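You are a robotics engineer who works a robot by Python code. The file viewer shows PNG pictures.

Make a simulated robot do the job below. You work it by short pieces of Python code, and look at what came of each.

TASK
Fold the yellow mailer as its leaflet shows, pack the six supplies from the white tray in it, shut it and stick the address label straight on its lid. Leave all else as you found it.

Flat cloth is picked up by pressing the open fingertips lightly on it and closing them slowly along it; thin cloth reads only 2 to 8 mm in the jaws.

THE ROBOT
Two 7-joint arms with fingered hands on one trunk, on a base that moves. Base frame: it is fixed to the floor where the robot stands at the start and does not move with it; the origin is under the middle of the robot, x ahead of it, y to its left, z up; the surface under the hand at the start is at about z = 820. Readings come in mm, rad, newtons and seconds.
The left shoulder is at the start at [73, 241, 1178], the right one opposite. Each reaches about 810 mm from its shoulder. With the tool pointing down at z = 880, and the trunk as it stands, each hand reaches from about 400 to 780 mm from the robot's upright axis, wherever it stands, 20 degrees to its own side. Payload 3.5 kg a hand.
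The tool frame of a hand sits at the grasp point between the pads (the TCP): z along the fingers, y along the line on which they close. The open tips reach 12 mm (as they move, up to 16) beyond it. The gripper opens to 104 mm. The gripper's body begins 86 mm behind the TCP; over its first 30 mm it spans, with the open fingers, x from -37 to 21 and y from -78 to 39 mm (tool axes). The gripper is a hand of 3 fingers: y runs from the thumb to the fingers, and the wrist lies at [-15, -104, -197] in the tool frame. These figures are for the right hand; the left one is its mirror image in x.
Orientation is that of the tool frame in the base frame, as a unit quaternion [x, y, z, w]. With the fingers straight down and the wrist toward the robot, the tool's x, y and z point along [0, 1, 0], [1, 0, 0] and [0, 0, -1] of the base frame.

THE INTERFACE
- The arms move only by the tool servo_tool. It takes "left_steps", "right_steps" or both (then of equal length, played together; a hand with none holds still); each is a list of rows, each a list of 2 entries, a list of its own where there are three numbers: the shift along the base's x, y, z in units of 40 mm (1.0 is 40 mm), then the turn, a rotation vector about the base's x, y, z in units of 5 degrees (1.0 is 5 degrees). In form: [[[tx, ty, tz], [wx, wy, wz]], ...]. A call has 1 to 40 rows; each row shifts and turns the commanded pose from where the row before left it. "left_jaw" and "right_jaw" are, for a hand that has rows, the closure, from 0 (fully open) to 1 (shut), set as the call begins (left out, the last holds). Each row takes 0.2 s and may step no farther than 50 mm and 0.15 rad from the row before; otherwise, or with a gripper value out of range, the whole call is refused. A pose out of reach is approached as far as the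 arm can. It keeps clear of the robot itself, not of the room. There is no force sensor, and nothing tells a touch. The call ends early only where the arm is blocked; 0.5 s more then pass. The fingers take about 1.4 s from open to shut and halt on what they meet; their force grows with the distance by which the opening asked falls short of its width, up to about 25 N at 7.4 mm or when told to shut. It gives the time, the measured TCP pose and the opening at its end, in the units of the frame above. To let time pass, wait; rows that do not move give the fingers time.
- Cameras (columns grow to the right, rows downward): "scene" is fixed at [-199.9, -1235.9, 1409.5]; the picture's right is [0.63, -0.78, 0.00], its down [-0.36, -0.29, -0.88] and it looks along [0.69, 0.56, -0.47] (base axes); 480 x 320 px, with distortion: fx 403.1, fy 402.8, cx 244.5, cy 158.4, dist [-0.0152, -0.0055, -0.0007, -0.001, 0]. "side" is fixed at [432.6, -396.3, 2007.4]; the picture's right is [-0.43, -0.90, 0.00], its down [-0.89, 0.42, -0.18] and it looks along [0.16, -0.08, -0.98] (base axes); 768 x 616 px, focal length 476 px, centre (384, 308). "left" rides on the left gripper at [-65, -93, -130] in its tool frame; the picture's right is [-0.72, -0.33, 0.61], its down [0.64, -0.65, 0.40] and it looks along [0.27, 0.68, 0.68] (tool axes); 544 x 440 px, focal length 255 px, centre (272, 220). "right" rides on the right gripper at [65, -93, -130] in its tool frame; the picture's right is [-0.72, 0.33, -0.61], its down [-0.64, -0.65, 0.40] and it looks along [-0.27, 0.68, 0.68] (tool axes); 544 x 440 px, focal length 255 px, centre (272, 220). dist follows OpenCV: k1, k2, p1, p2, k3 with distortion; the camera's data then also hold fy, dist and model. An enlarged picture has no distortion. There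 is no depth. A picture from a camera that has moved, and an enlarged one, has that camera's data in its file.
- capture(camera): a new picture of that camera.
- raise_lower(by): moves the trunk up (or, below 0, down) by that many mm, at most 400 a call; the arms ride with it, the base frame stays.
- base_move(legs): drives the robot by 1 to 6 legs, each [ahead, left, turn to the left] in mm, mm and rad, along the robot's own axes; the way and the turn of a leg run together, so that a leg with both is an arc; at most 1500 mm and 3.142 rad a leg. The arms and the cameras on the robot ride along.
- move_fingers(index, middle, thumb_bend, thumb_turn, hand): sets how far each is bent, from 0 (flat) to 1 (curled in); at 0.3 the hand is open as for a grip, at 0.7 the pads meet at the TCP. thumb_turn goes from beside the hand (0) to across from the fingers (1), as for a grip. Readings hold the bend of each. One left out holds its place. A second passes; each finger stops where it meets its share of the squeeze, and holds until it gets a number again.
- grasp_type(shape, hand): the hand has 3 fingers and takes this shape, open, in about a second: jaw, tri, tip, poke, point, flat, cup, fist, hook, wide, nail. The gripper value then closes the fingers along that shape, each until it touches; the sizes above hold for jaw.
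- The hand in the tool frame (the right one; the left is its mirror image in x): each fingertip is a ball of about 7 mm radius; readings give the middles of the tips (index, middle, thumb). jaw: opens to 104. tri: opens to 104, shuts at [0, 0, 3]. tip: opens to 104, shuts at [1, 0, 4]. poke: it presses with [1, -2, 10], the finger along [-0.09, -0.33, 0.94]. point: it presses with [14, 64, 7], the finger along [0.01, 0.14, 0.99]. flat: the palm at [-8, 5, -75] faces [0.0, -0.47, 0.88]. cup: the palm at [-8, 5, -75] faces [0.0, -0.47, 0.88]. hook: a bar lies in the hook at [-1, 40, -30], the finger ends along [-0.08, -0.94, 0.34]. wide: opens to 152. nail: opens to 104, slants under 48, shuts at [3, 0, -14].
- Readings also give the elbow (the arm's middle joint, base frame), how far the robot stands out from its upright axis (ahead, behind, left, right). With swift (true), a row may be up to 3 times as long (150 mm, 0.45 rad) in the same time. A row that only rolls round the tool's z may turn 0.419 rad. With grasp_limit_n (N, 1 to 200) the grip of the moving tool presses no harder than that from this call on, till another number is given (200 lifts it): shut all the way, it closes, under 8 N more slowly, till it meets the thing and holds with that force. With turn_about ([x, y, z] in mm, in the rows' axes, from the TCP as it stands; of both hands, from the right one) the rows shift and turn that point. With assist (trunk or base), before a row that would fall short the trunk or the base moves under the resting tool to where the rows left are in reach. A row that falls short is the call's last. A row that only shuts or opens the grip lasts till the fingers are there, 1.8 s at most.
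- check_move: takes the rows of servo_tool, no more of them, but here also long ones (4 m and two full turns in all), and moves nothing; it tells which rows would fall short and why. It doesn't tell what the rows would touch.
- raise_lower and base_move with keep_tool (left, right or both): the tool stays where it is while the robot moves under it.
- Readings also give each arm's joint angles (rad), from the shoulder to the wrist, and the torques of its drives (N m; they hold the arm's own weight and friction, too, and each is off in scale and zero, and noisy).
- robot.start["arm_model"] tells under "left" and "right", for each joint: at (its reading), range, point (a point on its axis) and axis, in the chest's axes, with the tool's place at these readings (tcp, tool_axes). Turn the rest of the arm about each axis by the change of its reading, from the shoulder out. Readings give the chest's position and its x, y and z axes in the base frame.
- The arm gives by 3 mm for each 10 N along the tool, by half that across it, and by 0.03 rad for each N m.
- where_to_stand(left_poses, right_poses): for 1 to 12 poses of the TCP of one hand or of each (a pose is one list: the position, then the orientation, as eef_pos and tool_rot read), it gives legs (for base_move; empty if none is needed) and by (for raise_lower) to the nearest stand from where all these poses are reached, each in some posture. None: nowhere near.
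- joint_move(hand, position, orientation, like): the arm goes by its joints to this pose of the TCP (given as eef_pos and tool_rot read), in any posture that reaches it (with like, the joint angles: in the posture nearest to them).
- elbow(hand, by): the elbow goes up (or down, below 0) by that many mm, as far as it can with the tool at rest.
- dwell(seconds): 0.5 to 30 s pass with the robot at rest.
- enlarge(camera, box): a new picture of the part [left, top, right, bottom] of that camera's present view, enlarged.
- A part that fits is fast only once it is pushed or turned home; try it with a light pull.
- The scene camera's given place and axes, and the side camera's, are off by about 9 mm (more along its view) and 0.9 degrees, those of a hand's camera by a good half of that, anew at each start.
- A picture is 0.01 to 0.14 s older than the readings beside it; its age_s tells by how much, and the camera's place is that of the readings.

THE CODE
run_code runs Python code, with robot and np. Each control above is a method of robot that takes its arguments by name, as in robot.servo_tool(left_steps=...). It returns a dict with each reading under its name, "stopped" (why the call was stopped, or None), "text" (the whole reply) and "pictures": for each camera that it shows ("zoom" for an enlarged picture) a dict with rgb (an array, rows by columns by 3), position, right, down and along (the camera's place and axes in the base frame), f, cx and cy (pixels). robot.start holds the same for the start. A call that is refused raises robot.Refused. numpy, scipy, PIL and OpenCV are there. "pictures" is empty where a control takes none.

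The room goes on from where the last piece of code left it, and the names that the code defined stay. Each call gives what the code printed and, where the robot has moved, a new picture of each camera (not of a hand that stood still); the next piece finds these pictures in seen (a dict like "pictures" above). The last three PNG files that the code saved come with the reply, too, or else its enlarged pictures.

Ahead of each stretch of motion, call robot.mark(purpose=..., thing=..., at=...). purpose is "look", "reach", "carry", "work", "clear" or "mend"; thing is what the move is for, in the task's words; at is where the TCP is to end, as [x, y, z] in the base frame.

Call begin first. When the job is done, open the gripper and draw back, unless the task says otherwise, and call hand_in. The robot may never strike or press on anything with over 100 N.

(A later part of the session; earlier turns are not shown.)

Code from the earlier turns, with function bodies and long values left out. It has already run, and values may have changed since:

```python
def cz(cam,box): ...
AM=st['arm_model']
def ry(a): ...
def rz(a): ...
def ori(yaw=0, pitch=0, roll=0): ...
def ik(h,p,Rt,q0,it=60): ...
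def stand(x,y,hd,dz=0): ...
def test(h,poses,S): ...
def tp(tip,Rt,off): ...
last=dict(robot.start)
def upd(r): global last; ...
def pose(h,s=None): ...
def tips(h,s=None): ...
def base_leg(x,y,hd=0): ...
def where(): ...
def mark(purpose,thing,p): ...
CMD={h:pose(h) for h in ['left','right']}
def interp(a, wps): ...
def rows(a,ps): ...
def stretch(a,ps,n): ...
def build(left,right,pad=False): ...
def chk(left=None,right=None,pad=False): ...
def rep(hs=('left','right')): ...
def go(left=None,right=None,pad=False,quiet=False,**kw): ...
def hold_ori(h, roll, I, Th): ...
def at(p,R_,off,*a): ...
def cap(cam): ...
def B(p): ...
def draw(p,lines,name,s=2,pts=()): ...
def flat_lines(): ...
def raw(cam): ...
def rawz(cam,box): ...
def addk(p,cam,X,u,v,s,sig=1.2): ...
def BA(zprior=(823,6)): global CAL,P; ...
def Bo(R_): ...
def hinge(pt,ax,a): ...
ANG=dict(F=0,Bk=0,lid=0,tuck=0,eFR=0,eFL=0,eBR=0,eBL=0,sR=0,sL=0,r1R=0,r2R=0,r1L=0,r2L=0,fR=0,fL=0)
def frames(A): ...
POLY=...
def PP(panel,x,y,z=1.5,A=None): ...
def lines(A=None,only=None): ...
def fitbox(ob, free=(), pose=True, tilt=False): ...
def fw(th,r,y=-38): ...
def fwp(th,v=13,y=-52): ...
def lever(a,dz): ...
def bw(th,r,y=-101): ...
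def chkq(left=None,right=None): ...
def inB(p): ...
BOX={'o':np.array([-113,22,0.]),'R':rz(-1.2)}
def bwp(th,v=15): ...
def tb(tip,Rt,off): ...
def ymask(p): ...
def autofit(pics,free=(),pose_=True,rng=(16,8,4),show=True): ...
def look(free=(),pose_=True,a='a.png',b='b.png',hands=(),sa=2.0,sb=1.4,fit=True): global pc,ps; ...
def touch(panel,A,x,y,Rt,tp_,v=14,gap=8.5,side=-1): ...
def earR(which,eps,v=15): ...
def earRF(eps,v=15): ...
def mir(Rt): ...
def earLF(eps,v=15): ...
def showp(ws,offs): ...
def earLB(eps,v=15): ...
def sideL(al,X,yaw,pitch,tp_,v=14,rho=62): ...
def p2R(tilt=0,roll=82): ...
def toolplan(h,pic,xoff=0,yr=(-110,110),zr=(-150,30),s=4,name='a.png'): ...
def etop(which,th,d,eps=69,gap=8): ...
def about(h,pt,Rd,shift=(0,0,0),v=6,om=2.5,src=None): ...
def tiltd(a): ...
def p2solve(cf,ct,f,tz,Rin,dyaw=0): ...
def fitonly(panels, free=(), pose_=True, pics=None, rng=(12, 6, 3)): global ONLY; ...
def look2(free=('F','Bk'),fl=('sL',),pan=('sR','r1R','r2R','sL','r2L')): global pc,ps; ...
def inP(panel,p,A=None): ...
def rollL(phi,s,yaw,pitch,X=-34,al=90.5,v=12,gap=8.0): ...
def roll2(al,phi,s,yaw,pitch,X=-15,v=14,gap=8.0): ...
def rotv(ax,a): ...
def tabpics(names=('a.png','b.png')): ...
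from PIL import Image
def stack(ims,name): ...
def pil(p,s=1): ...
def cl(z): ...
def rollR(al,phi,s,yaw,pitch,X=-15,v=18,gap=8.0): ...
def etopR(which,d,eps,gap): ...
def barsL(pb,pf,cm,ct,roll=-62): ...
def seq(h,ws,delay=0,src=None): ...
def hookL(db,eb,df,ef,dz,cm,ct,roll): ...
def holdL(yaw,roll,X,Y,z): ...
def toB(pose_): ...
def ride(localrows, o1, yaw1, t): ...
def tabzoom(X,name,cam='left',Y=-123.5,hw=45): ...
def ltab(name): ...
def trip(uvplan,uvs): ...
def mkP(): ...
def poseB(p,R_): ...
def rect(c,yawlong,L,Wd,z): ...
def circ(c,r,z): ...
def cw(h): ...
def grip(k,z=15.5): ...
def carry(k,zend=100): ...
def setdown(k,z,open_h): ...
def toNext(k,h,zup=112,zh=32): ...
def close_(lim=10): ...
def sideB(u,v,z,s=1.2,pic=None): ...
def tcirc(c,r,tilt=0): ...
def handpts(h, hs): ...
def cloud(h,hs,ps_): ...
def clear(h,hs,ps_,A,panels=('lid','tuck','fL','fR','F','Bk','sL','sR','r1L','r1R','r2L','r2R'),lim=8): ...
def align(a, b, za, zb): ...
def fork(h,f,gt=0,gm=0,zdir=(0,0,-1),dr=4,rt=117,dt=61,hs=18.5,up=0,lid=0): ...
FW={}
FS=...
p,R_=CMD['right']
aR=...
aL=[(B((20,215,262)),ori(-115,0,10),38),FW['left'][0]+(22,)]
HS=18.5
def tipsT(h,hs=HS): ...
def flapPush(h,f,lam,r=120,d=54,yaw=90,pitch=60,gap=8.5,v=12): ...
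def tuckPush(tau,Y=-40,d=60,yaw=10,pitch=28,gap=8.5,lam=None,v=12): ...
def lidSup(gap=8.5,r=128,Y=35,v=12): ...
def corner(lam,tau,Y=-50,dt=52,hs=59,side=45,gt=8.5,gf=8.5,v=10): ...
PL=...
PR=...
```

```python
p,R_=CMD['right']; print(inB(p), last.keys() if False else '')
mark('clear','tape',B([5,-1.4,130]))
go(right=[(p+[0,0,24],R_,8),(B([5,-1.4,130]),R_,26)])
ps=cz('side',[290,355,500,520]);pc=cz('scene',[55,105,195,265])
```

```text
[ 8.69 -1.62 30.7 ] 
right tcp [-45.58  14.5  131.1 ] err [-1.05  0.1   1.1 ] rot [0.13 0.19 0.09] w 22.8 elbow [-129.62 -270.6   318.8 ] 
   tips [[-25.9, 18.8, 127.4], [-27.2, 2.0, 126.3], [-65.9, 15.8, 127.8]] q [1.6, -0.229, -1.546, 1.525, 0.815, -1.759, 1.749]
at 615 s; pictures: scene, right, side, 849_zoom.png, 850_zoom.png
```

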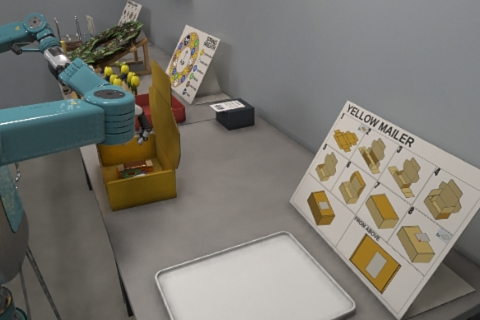

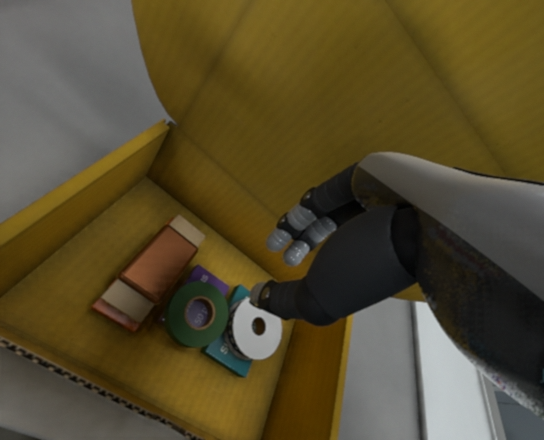

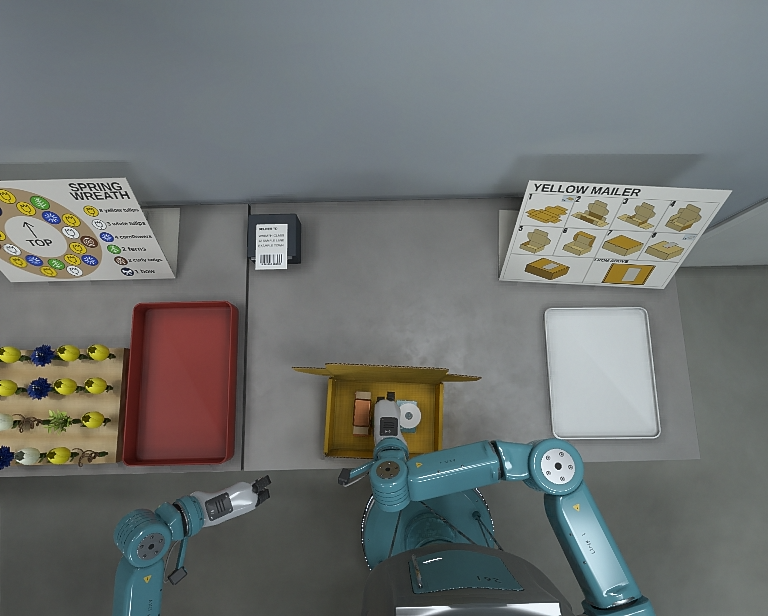

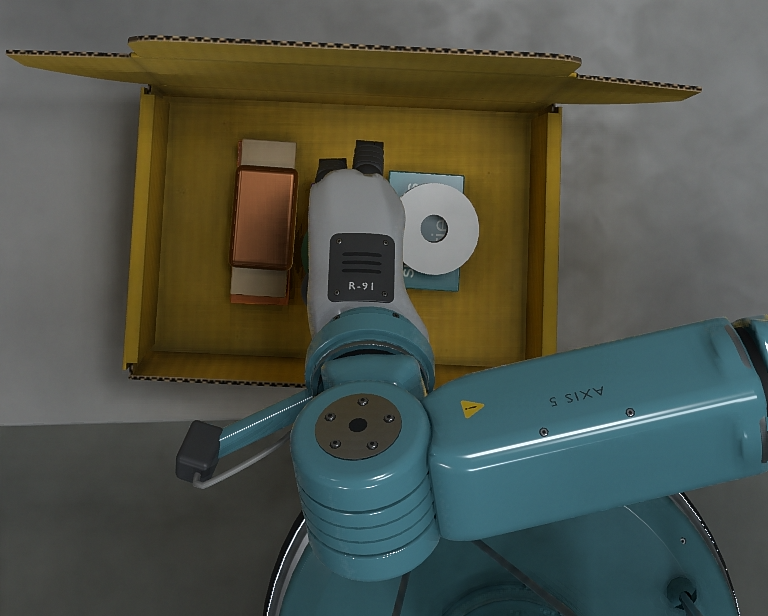

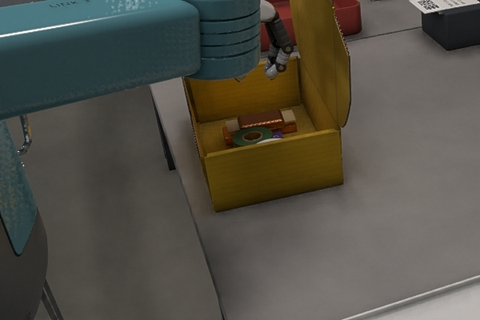

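```python
where()
print(FS)
def ypr(R_):
    Rb=BOX['R'].T@R_
    return 'z',np.round(Rb[:,2],2),'y',np.round(Rb[:,1],2)
for h in ('left','right'):
    print(h)
    for w in FW[h]:
        print('  ',np.round(inB(w[0]),1),ypr(w[1]),w[2:], 'wrist',np.round(inB(w[0]+w[1]@[(-15 if h=='right' else 15),-104,-197])))
for n,a in (('aL',aL),('aR',aR)):
    print(n)
    for w in a: print('  ',np.round(inB(w[0]),1),ypr(w[1]),w[2:])
print(POLY['fL'],POLY['tuck'],POLY['lid'])
```

```text
base [-491.27 -127.52] hd 0.3 chest [-432.47 -128.92  356.  ]
[(0, 4, 4, (0.38, 0, -1), 4, 40), (0, 4, 4, (0.38, 0, -1), 4, 0), (3, 0, 0, (0.34, 0, -1), 4, 0), (25, 0, 0, (0.28, -0.05, -1), 4, 0), (50, 0, 1, (0.22, -0.1, -1), 5, 0), (75, 0, 2.5, (0.22, -0.15, -1), 6, 0), (98, 0, 4, (0.22, -0.2, -1), 7, 0)]
left
   [ 94.6 171.8 243.6] ('z', array([ 0.12, -0.31, -0.94]), 'y', array([-0.83, -0.55,  0.08])) () wrist [166. 278. 426.]
   [ 92.3 171.8 203.7] ('z', array([ 0.12, -0.31, -0.94]), 'y', array([-0.83, -0.55,  0.08])) () wrist [164. 278. 386.]
   [ 88.5 167.8 203.8] ('z', array([ 0.22, -0.25, -0.94]), 'y', array([-0.63, -0.77,  0.06])) () wrist [121. 290. 388.]
   [ 71.2 161.6 205. ] ('z', array([ 0.27, -0.13, -0.95]), 'y', array([-0.3 , -0.95,  0.05])) () wrist [ 63. 283. 392.]
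   [ 55.6 147.6 207. ] ('z', array([ 0.2 , -0.06, -0.98]), 'y', array([ 0.1 , -0.99,  0.08])) () wrist [ 21. 264. 394.]
   [ 47.1 128.  208.7] ('z', array([ 0.13, -0.06, -0.99]), 'y', array([ 0.46, -0.88,  0.12])) () wrist [-14. 239. 392.]
   [ 47.3 108.2 209.9] ('z', array([ 0.1 , -0.14, -0.98]), 'y', array([ 0.73, -0.66,  0.17])) () wrist [-39. 216. 385.]
right
   [  94.6 -171.8  243.6] ('z', array([ 0.12,  0.31, -0.94]), 'y', array([-0.83,  0.55,  0.08])) () wrist [ 166. -278.  426.]
   [  92.3 -171.8  203.7] ('z', array([ 0.12,  0.31, -0.94]), 'y', array([-0.83,  0.55,  0.08])) () wrist [ 164. -278.  386.]
   [  88.5 -167.8  203.8] ('z', array([ 0.22,  0.25, -0.94]), 'y', array([-0.63,  0.77,  0.06])) () wrist [ 121. -290.  388.]
   [  71.2 -161.6  205. ] ('z', array([ 0.27,  0.13, -0.95]), 'y', array([-0.3 ,  0.95,  0.05])) () wrist [  63. -283.  392.]
   [  55.6 -147.6  207. ] ('z', array([ 0.2 ,  0.06, -0.98]), 'y', array([0.1 , 0.99, 0.08])) () wrist [  21. -264.  394.]
   [  47.1 -128.   208.7] ('z', array([ 0.13,  0.06, -0.99]), 'y', array([0.46, 0.88, 0.12])) () wrist [ -14. -239.  392.]
   [  47.3 -108.2  209.9] ('z', array([ 0.1 ,  0.14, -0.98]), 'y', array([0.73, 0.66, 0.17])) () wrist [ -39. -216.  385.]
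aL
   [ 20. 215. 262.] ('z', array([ 0.16, -0.06, -0.98]), 'y', array([-0.36, -0.93,  0.  ])) (38,)
   [ 94.6 171.8 243.6] ('z', array([ 0.12, -0.31, -0.94]), 'y', array([-0.83, -0.55,  0.08])) (22,)
aR
   [ 8.7 -1.6 52.7] ('z', array([ 0.,  0., -1.]), 'y', array([1., 0., 0.])) (11,)
   [ -5.  -5. 125.] ('z', array([ 0.,  0., -1.]), 'y', array([1., 0., 0.])) (30,)
   [ -10. -150.  215.] ('z', array([ 0.,  0., -1.]), 'y', array([0.44, 0.9 , 0.  ])) (40,)
   [  45. -200.  268.] ('z', array([ 0.14,  0.1 , -0.98]), 'y', array([-0.56,  0.83,  0.  ])) (36,)
   [  94.6 -171.8  243.6] ('z', array([ 0.12,  0.31, -0.94]), 'y', array([-0.83,  0.55,  0.08])) (22,)
[(169, 120), (172, 137), (184, 155), (205, 173), (238, 193), (297, 193), (323, 120)] [(330, -114), (392, -114), (402, -109), (406, -98), (406, 98), (402, 109), (392, 114), (330, 114)] [(166, -120), (330, -120), (330, 120), (166, 120)]
at 615 s; pictures: none, as the robot has not moved
```

```python
for dz in (60,100,130):
    S=stand(-478,47,-4,dz); print('==== dz',dz)
    for h in ('left',):
        ps_={'f%d'%i:w[:2] for i,w in list(enumerate(FW[h]))[::-1]}
        test(h,ps_,S)
        test(h,{'push97_55':flapPush(h,97,55)[:2],'push97_0':flapPush(h,97,0)[:2],'push50':flapPush(h,48,0)[:2]},S)
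print(AM['left']['range'])
```

```text
==== dz 60
  f6 err 0.000 q [ 1.2  0.9 -1.1  2.2  1.  -1.1  0.5] elbow [-183.1   484.62  324.98] reach 322
  f5 err 0.000 q [ 1.3  0.9 -1.1  2.1  1.3 -1.  -0. ] elbow [-185.47  493.8   342.46] reach 345
  f4 err 0.000 q [ 1.3  0.9 -1.1  1.9  1.6 -1.  -0.7] elbow [-183.05  493.26  347.97] reach 381
  f3 err 0.000 q [ 1.3  0.9 -1.1  1.7  1.9 -1.2 -1.2] elbow [-170.15  478.83  345.07] reach 425
  f2 err 0.000 q [ 1.4  0.7 -1.1  1.4  2.  -1.5 -1.7] elbow [-142.13  442.32  345.34] reach 483
  f1 err 0.000 q [ 1.5  0.6 -1.1  1.1  2.  -1.8 -2. ] elbow [-116.99  400.03  355.44] reach 525
  f0 err 0.000 q [ 1.5  0.5 -1.1  1.1  2.1 -1.8 -2. ] elbow [-112.4   397.27  374.31] reach 527
  push97_55 err 0.000 q [ 1.1  1.  -1.8  1.5  0.2  1.1  0.7] elbow [-214.45  499.81  297.93] reach 467
  push97_0 err 0.000 q [ 1.4  0.9 -1.7  1.4  0.2  1.2  1. ] elbow [-183.32  489.32  335.87] reach 480
  push50 err 0.000 q [ 1.4  0.9 -1.7  1.2  0.2  1.3  1. ] elbow [-176.66  482.14  335.01] reach 513
==== dz 100
  f6 err 0.001 q [ 1.2  0.9 -1.2  2.1  0.9 -1.   0.5] elbow [-190.07  486.98  355.09] reach 327
  f5 err 0.000 q [ 1.3  0.9 -1.3  2.1  1.3 -0.9 -0. ] elbow [-189.71  496.05  377.39] reach 350
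  f4 err 0.000 q [ 1.3  0.9 -1.3  1.9  1.6 -0.9 -0.7] elbow [-186.16  495.54  385.71] reach 385
  f3 err 0.000 q [ 1.3  0.9 -1.2  1.7  1.9 -1.1 -1.3] elbow [-173.29  481.15  381.91] reach 429
  f2 err 0.000 q [ 1.4  0.7 -1.2  1.4  2.  -1.4 -1.8] elbow [-144.89  443.92  379.52] reach 487
  f1 err 0.000 q [ 1.4  0.6 -1.2  1.1  2.1 -1.7 -2.1] elbow [-118.96  399.95  386.87] reach 529
  f0 err 0.000 q [ 1.5  0.6 -1.2  1.1  2.1 -1.8 -2.1] elbow [-115.36  400.54  404.72] reach 527
  push97_55 err 0.000 q [ 1.   0.9 -1.7  1.3  0.2  1.2  0.7] elbow [-217.31  482.01  306.13] reach 494
  push97_0 err 0.000 q [ 1.2  0.9 -1.6  1.3  0.2  1.2  0.9] elbow [-183.88  475.86  345.83] reach 499
  push50 err 0.000 q [ 1.2  0.8 -1.6  1.   0.2  1.4  1. ] elbow [-175.19  465.61  344.84] reach 531
==== dz 130
  f6 err 0.000 q [ 1.1  0.9 -1.2  2.1  0.8 -0.9  0.5] elbow [-193.79  486.85  377.71] reach 335
  f5 err 0.000 q [ 1.3  0.9 -1.3  2.   1.2 -0.8 -0. ] elbow [-190.6  495.7  404.2] reach 356
  f4 err 0.001 q [ 1.3  0.9 -1.4  1.9  1.6 -0.8 -0.7] elbow [-185.8   495.03  415.21] reach 391
  f3 err 0.000 q [ 1.3  0.9 -1.3  1.7  1.9 -1.  -1.4] elbow [-173.35  480.6   410.24] reach 434
  f2 err 0.000 q [ 1.4  0.7 -1.3  1.3  2.1 -1.3 -1.9] elbow [-145.22  442.62  405.74] reach 492
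  f1 err 0.000 q [ 1.4  0.5 -1.3  1.   2.1 -1.6 -2.2] elbow [-119.18  396.91  411.01] reach 533
  f0 err 0.000 q [ 1.5  0.6 -1.3  1.1  2.1 -1.7 -2.1] elbow [-116.42  400.27  428.61] reach 530
  push97_55 err 0.000 q [ 0.9  0.8 -1.6  1.2  0.1  1.3  0.7] elbow [-221.61  464.71  311.03] reach 515
  push97_0 err 0.000 q [ 1.1  0.8 -1.6  1.2  0.1  1.3  0.9] elbow [-185.93  462.57  351.76] reach 515
  push50 err 0.001 q [ 1.1  0.7 -1.6  0.9  0.1  1.5  1. ] elbow [-174.78  448.43  350.85] reach 546
[[-1.15192, 2.96706], [-0.40143, 2.56563], [-2.56563, 2.56563], [0.03491, 2.51327], [-2.86234, 2.86234], [-2.00713, 2.00713], [-3.00197, 3.00197]]
at 615 s; pictures: none, as the robot has not moved
```

```python
mark('reach','lid side flaps',FW['right'][0][0])
upd(robot.raise_lower(by=100)); print(last.get('stopped'))
leg=base_leg(-478,47,-4); print(leg)
r=upd(robot.base_move(legs=[leg],keep_tool='right')); print(r.get('stopped'))
for h in ('left','right'): CMD[h]=pose(h)
where(); rep()
```

```text
None
[7.426072018243931, 174.94707356022965, -0.07429694949680526]
None
base [-477.18   46.46] hd -4.0 chest [-448.84   45.55  458.2 ]
left tcp [-132.86  415.92  315.1 ] err [0. 0. 0.] rot [0. 0. 0.] w 13.2 elbow [-433.88  580.09  516.6 ] 
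   tips [[-139.6, 416.2, 318.7], [-125.7, 423.1, 322.4], [-129.3, 407.7, 325.2]] q [0.937, 1.894, -0.93, 1.96, -0.583, 1.134, 1.794]
right tcp [-45.82  16.7  231.  ] err [0. 0. 0.] rot [0. 0. 0.] w 22.8 elbow [-189.5  -232.42  291.7 ] 
   tips [[-26.2, 21.1, 227.3], [-27.4, 4.3, 226.3], [-66.1, 17.8, 227.7]] q [1.033, 0.143, -1.075, 2.005, 0.382, -2.009, 1.215]
at 623 s; pictures: scene, right, left, side
```

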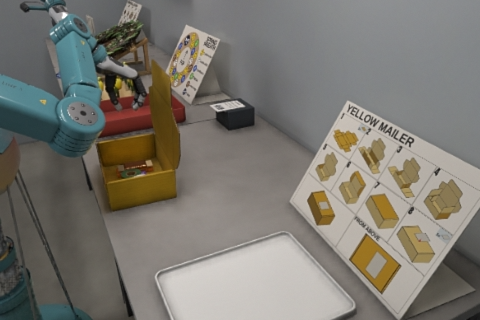

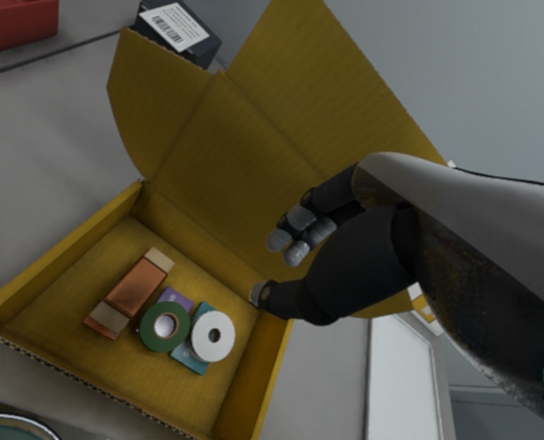

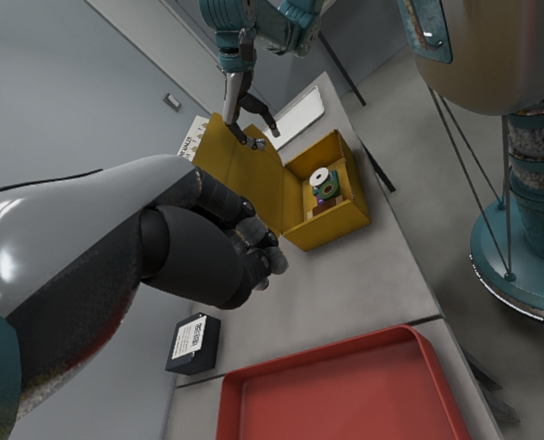

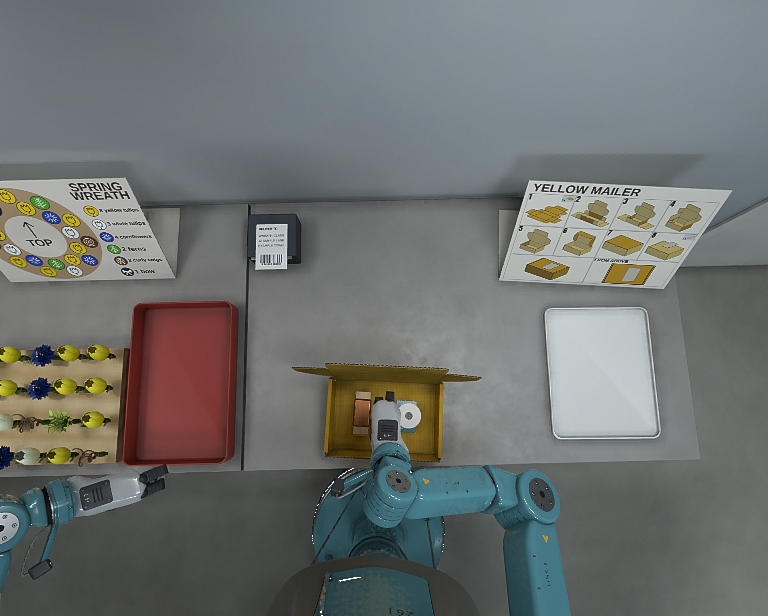

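```python
ps=cz('side',[280,345,490,510]);pc=cz('scene',[55,45,215,225])
fitonly(('F','fL','fR','sL','sR','lid','tuck'),('Bk','F','lid'),pics=[ps,pc])
print(BOX['o'],np.degrees(np.arctan2(BOX['R'][1,0],BOX['R'][0,0])),ANG)
```

```text
auto {'x': -54.2, 'y': 16.6, 'yaw': -4.3, 'Bk': 84.4, 'F': 89.7, 'lid': 2.1} n 276 med 0.9
[-54.15  16.63   0.  ] -4.263909623235095 {'F': 89.71372433638568, 'Bk': 84.35882637755041, 'lid': 2.0751109209163916, 'tuck': 0, 'eFR': 90, 'eFL': 90, 'eBR': 90, 'eBL': 90, 'sR': 89.5, 'sL': 90, 'r1R': 88, 'r2R': 92, 'r1L': 88, 'r2L': 92, 'fR': 0, 'fL': 0}
at 625 s; pictures: 855_zoom.png, 856_zoom.png
```

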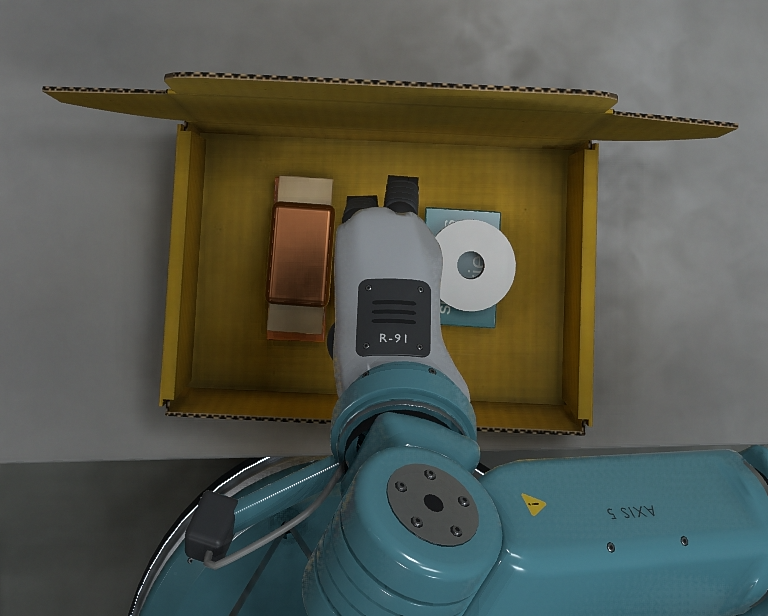

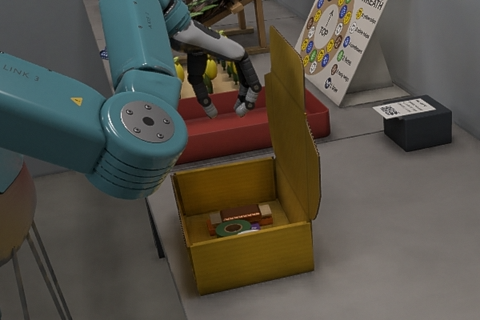

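```python
pr=cz('right',[0,0,440,420]); pl=cz('left',[170,90,400,280])
def over(name,pics,only=None,s=1.3):
    ims=[]
    for i,p in enumerate(pics):
        draw(p,lines(ANG,only),'/tmp/o.png',s*(768/p['rgb'].shape[1] if p['rgb'].shape[1]<500 else 1)); ims.append(Image.open('/tmp/o.png').copy())
    w=max(i.width for i in ims);h=max(i.height for i in ims); n=len(ims); c=min(2,n)
    M=Image.new('RGB',(w*c,h*((n+c-1)//c)))
    for i,im in enumerate(ims): M.paste(im,(i%c*w,i//c*h))
    M.save(name)
O=('base','F','Bk','lid','tuck','fL','fR','sL','sR')
over('a.png',[ps,pc,pr,pl],O,1.2)
sol2=(BOX['o'].copy(),dict(ANG))
BOX['o']=np.array([-49.42,16.16,0]); ANG.update(F=86.8,Bk=86.66,lid=0.27)
over('b.png',[ps,pc,pr,pl],O,1.2)
```

```text
at 628 s; pictures: a.png, o.png, b.png
```

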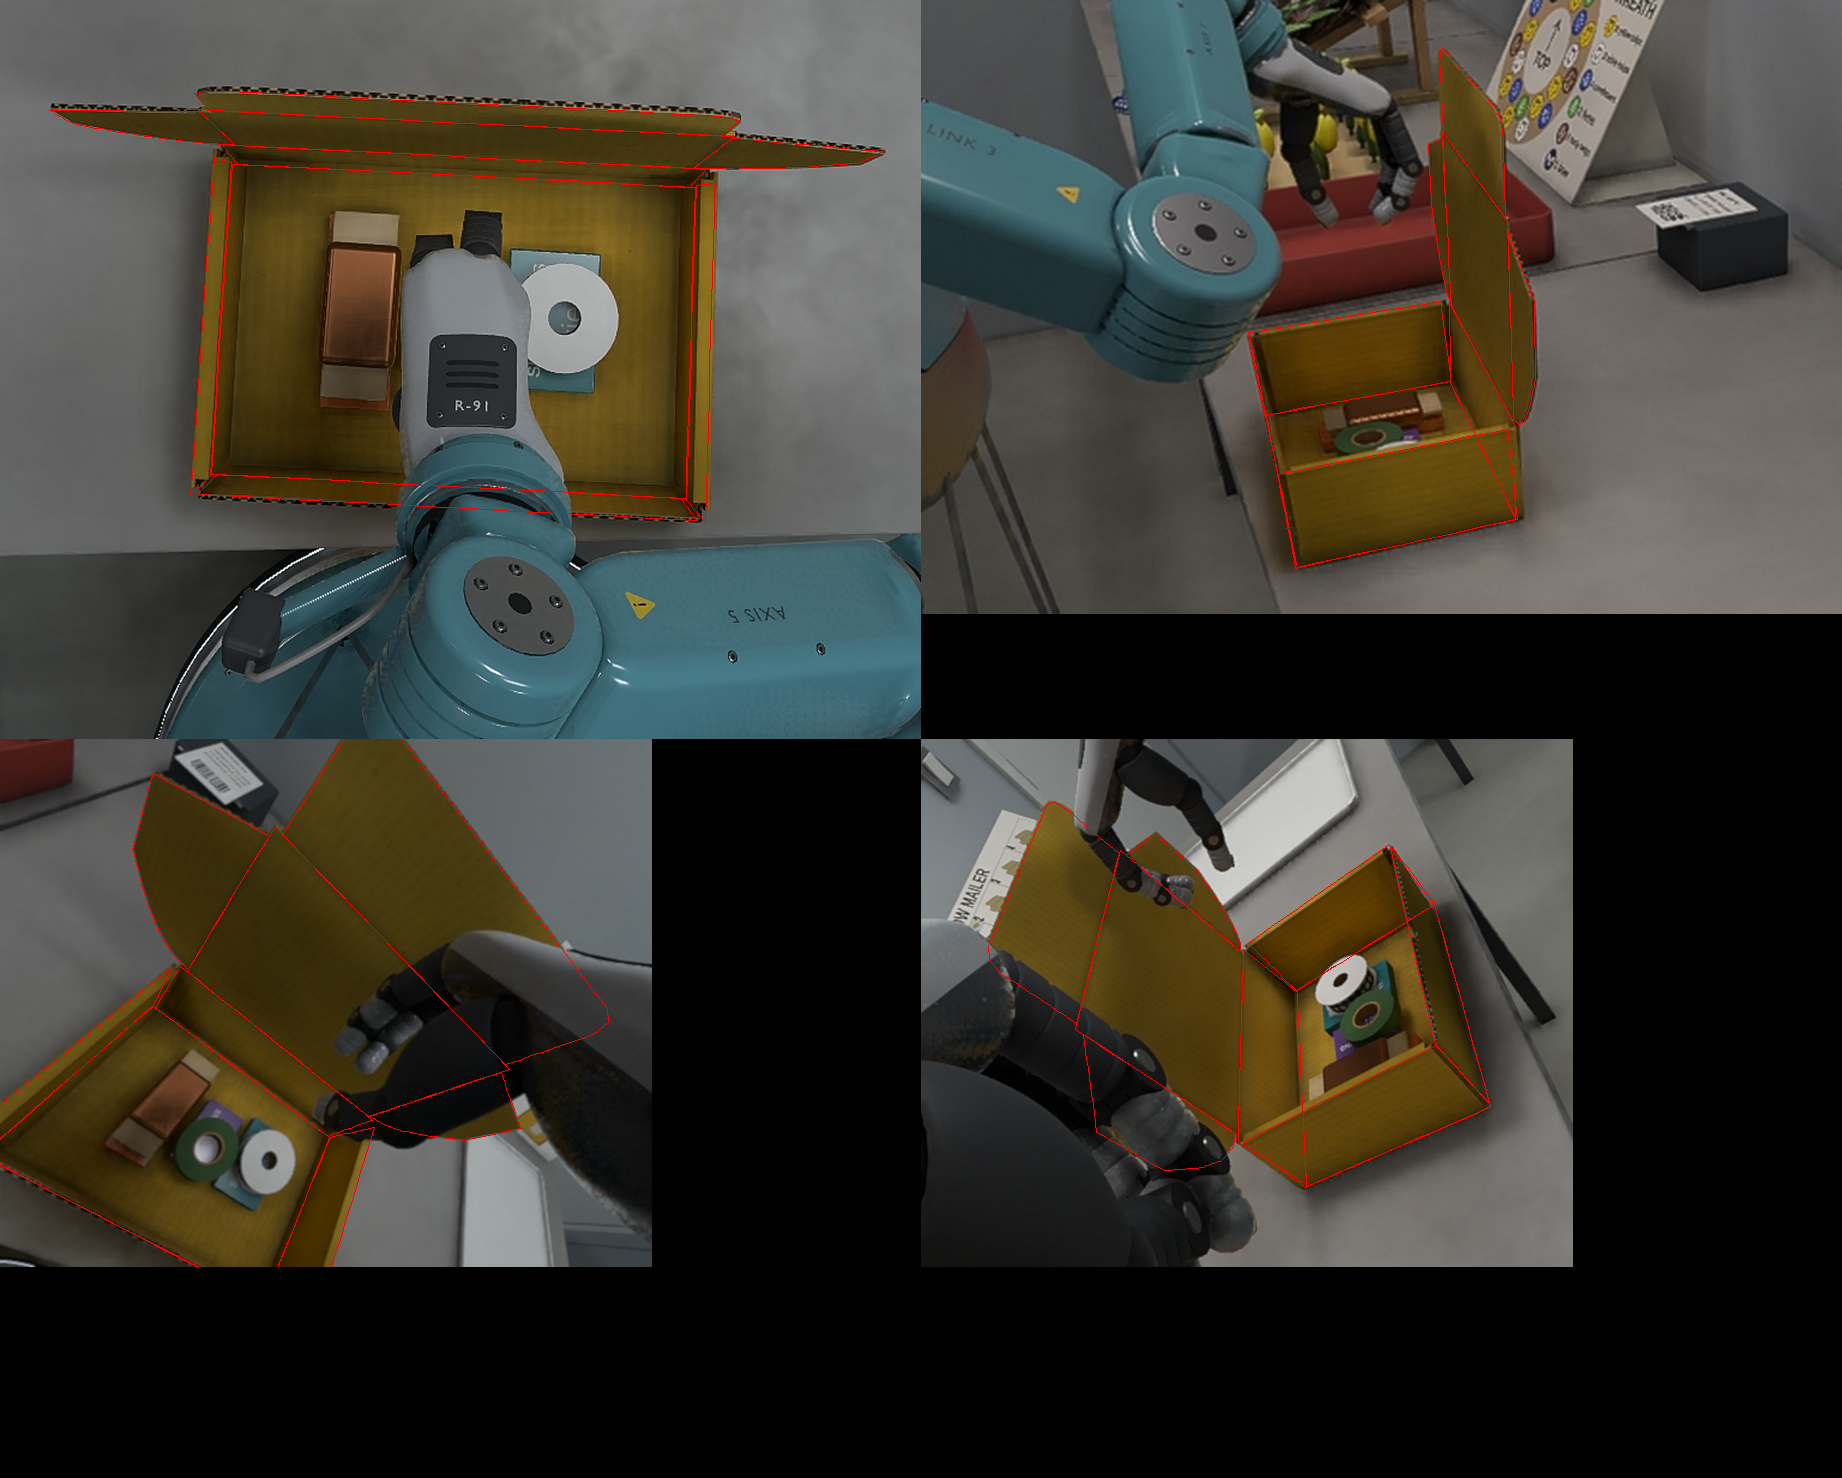

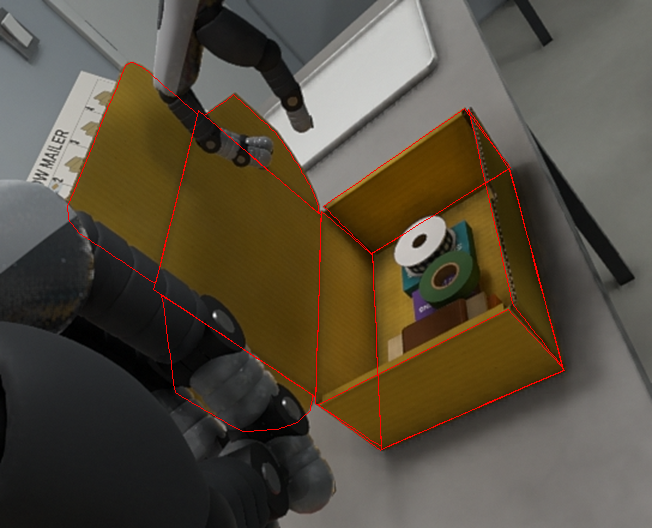

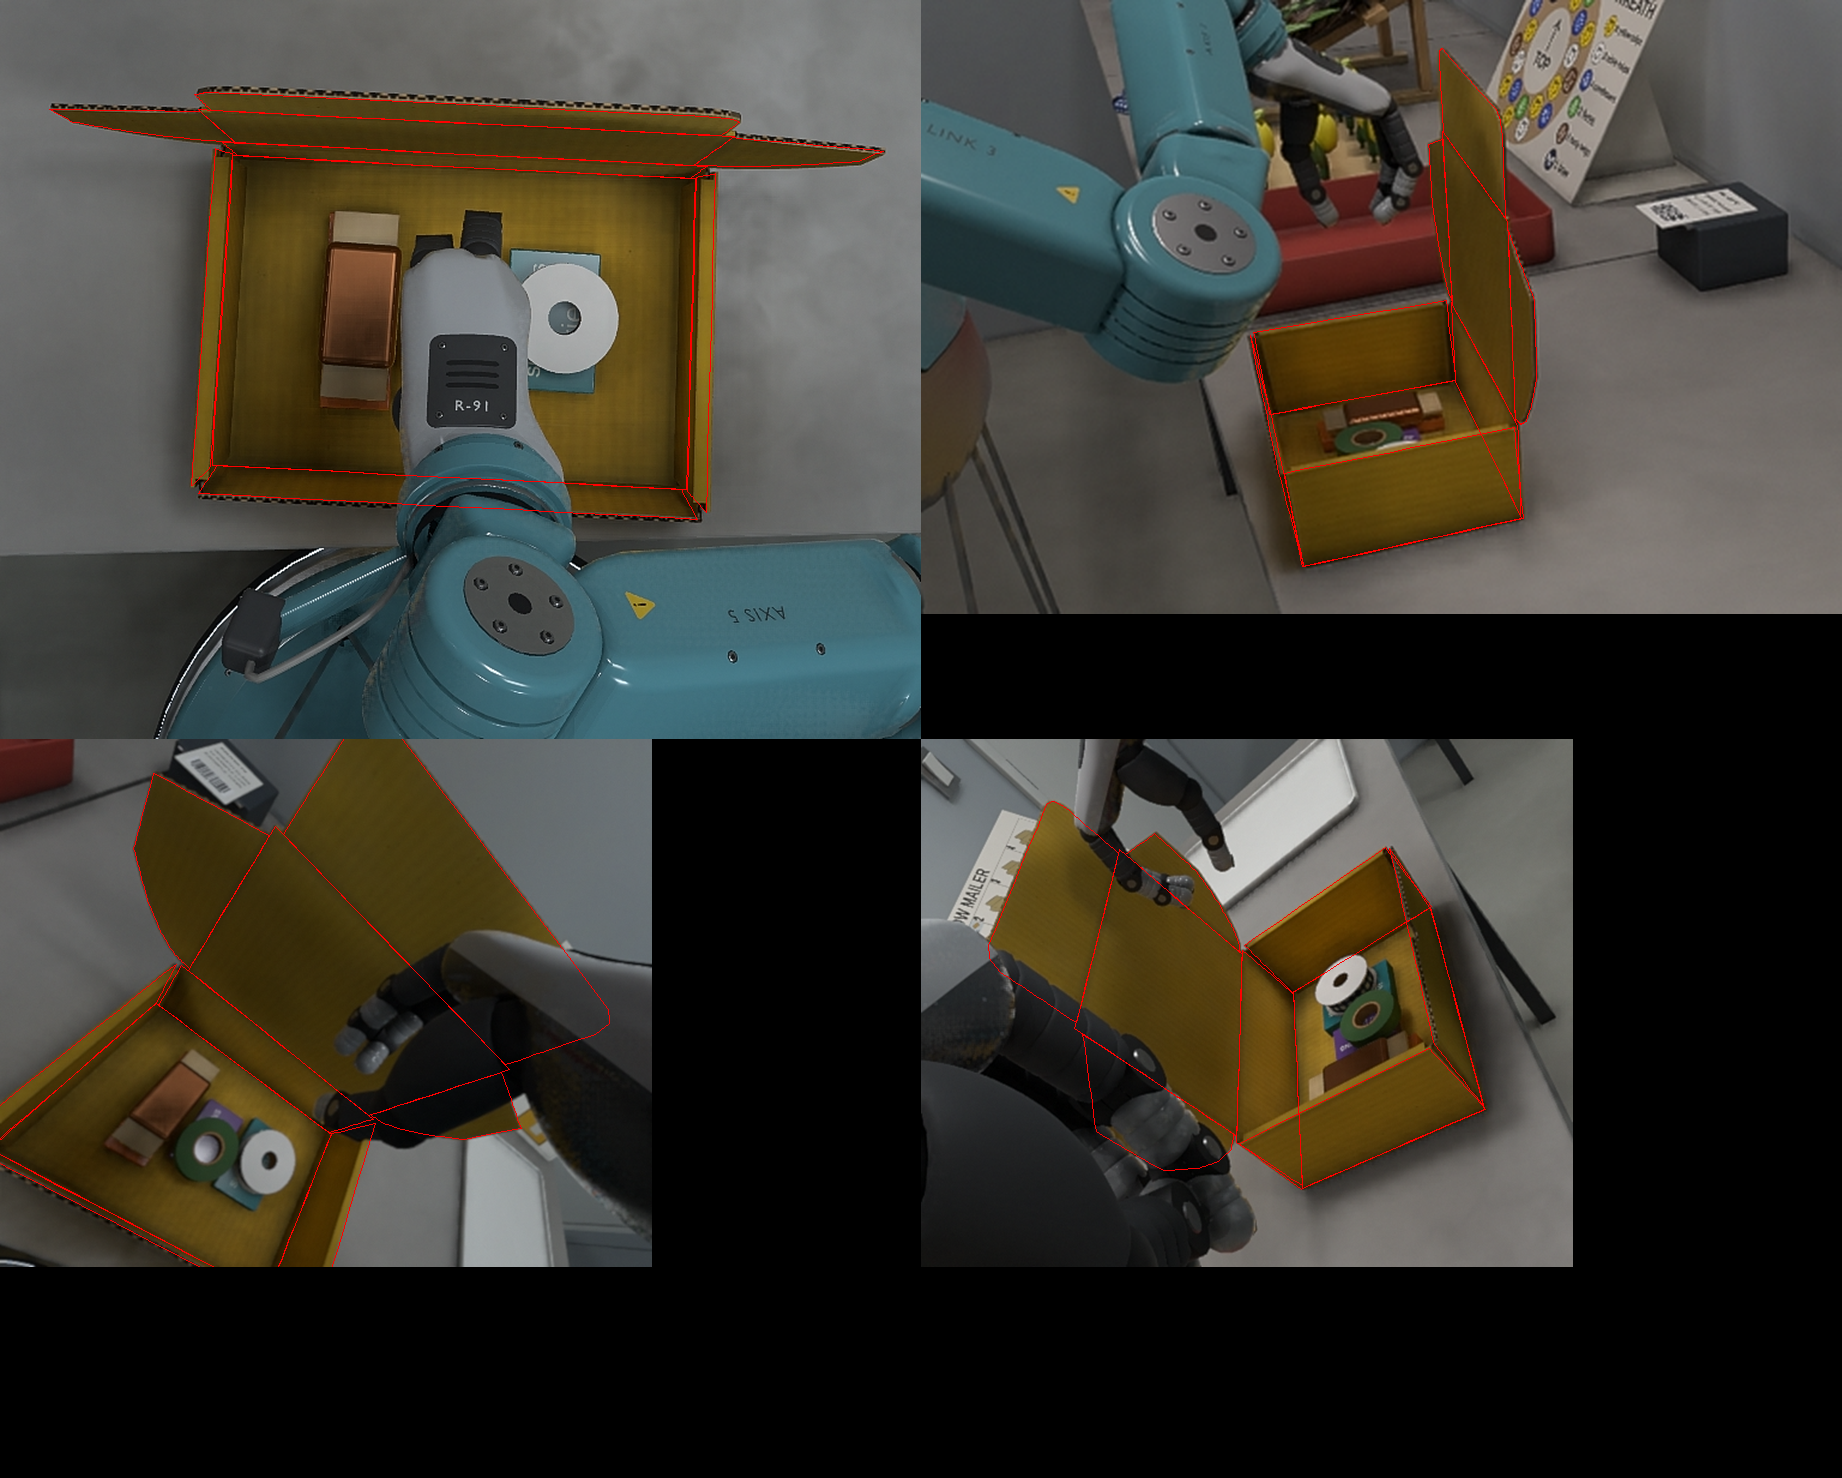

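```python
BOX['o']=np.array([-51.8,16.4,0]); ANG.update(F=87.6,Bk=85.4,lid=1.2)
FW={h:[fork(h,f,gt,gm,zd,dr,up=up,lid=ANG['lid']) for f,gt,gm,zd,dr,up in FS] for h in ('left','right')}
def mirror(w):
    p=inB(w[0])*[1,-1,1]; Rb=BOX['R'].T@w[1]; Rb=np.diag([1,-1,1])@Rb@np.diag([-1,1,1]); return (B(p),Bo(Rb))+tuple(w[2:])
print(ypr(CMD['left'][1]),inB(CMD['left'][0]))
Rm=aL[0][1]
aL1=[(B([15,235,272]),Rm,38)]
aR1=[(B([0,-130,250]),Bo(ori(60)),40),mirror(aL1[0])]
aL2=[FW['left'][0]+(22,)]; aR2=[FW['right'][0]+(22,)]
fw={h:[FW[h][1]+(12,)]+[w+(8,5) for w in FW[h][2:]] for h in FW}
print(chkq(aL1+aL2,aR1+aR2)); chk(aL1+aL2+fw['left'],aR1+aR2+fw['right'])
for h,a in (('left',aL1+aL2),('right',aR1+aR2)):
    v=interp(CMD[h],a); print(h,len(v))
    for w in v:
        c=clear(h,18.5 if h=='right' else 40,w,ANG,lim=12)
        if c: print('  ',inB(w[0]).round(),c)
for h in ('left',):
    for (f,*_),w in zip(FS,FW[h]): print(f,clear(h,18.5,w,dict(ANG,fL=f,fR=f),lim=8))
```

```text
('z', array([ 0.08, -0.17, -0.98]), 'y', array([ 0.33, -0.92,  0.19])) [-110.54  392.39  315.1 ]
every row is in reach
48 rows: every row is in reach
left 11
right 20
   [  97. -172.  243.] ['fR/mid0.0 11']
0 []
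0 ['fL/mid0.0 4']
3 ['fL/thm0.8 -1']
25 ['fL/thm0.8 -1']
50 ['fL/thm0.0 -0']
75 ['fL/thm0.0 -0']
98 ['lid/mid2.0 5', 'tuck/mid2.0 5', 'fL/thm0.0 0']
at 630 s; pictures: scene, side
```

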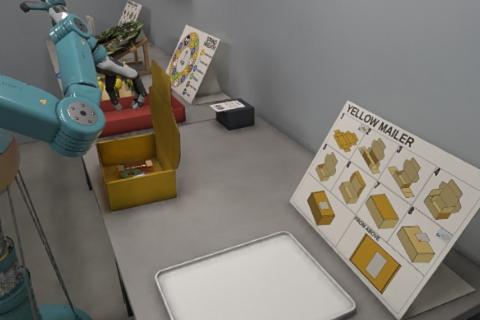

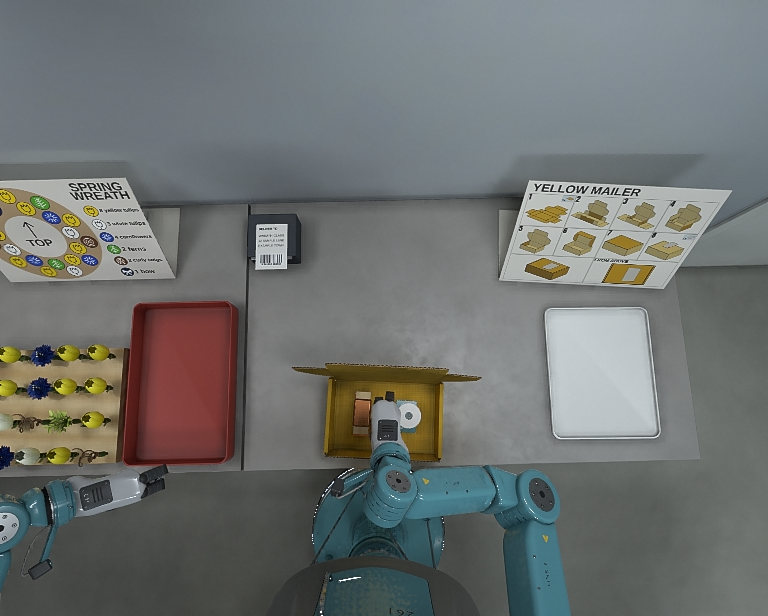

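```python
mark('reach','lid side flaps',FW['left'][0][0])
go(aL1,aR1,left_jaw=0.15,right_jaw=cw(18.5),grasp_limit_n=200,quiet=True)
print(last['left_width'],last['left_fingertips'])
go(aL2,aR2,left_jaw=0.79)
print(last['left_fingertips'],last['right_fingertips'])
for h in FW: print(h,inB(tips(h)).round(1).tolist())
ps=cz('side',[270,320,500,500]);pc=cz('scene',[55,25,235,205]); pl=cap('left'); pr=cap('right')
over('a.png',[ps,pc,pl,pr],O,1.2)
```

```text
89.8 [[-6.1, 51.1, 4.3], [10.4, 51.1, 4.1], [0.7, -52.0, 2.5]]
left tcp [ 58.4  183.26 242.9 ] err [ 1.08  2.74 -0.58] rot [-0.34  0.29 -0.13] w 23.7 elbow [-128.77  361.72  390.8 ] 
   tips [[43.4, 178.8, 239.4], [49.5, 165.9, 245.0], [72.8, 191.7, 238.9]] q [1.363, 0.417, -0.97, 0.855, -1.286, 1.908, 1.004]
right tcp [  34.79 -162.41  243.9 ] err [ 3.01 -0.32  0.42] rot [ 0.01 -0.14  0.16] w 19.7 elbow [-177.5  -317.42  385.1 ] 
   tips [[18.8, -155.5, 240.0], [28.1, -141.6, 245.7], [51.2, -172.3, 238.7]] q [1.328, 0.415, -0.883, 0.885, 1.791, -1.934, -2.11]
[[-4.7, 14.9, 3.4], [10.5, 16.3, 2.9], [-1.2, -17.0, 2.3]] [[5.7, 16.6, 3.5], [-11.9, 18.1, 3.6], [-0.8, -19.4, 4.2]]
left [[82.9, 169.0, 239.4], [89.9, 156.6, 245.0], [111.3, 184.1, 238.9]]
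right [[83.1, -166.1, 240.0], [91.4, -151.6, 245.7], [116.7, -180.5, 238.7]]
at 637 s; pictures: scene, right, left, side, o.png, a.png
```

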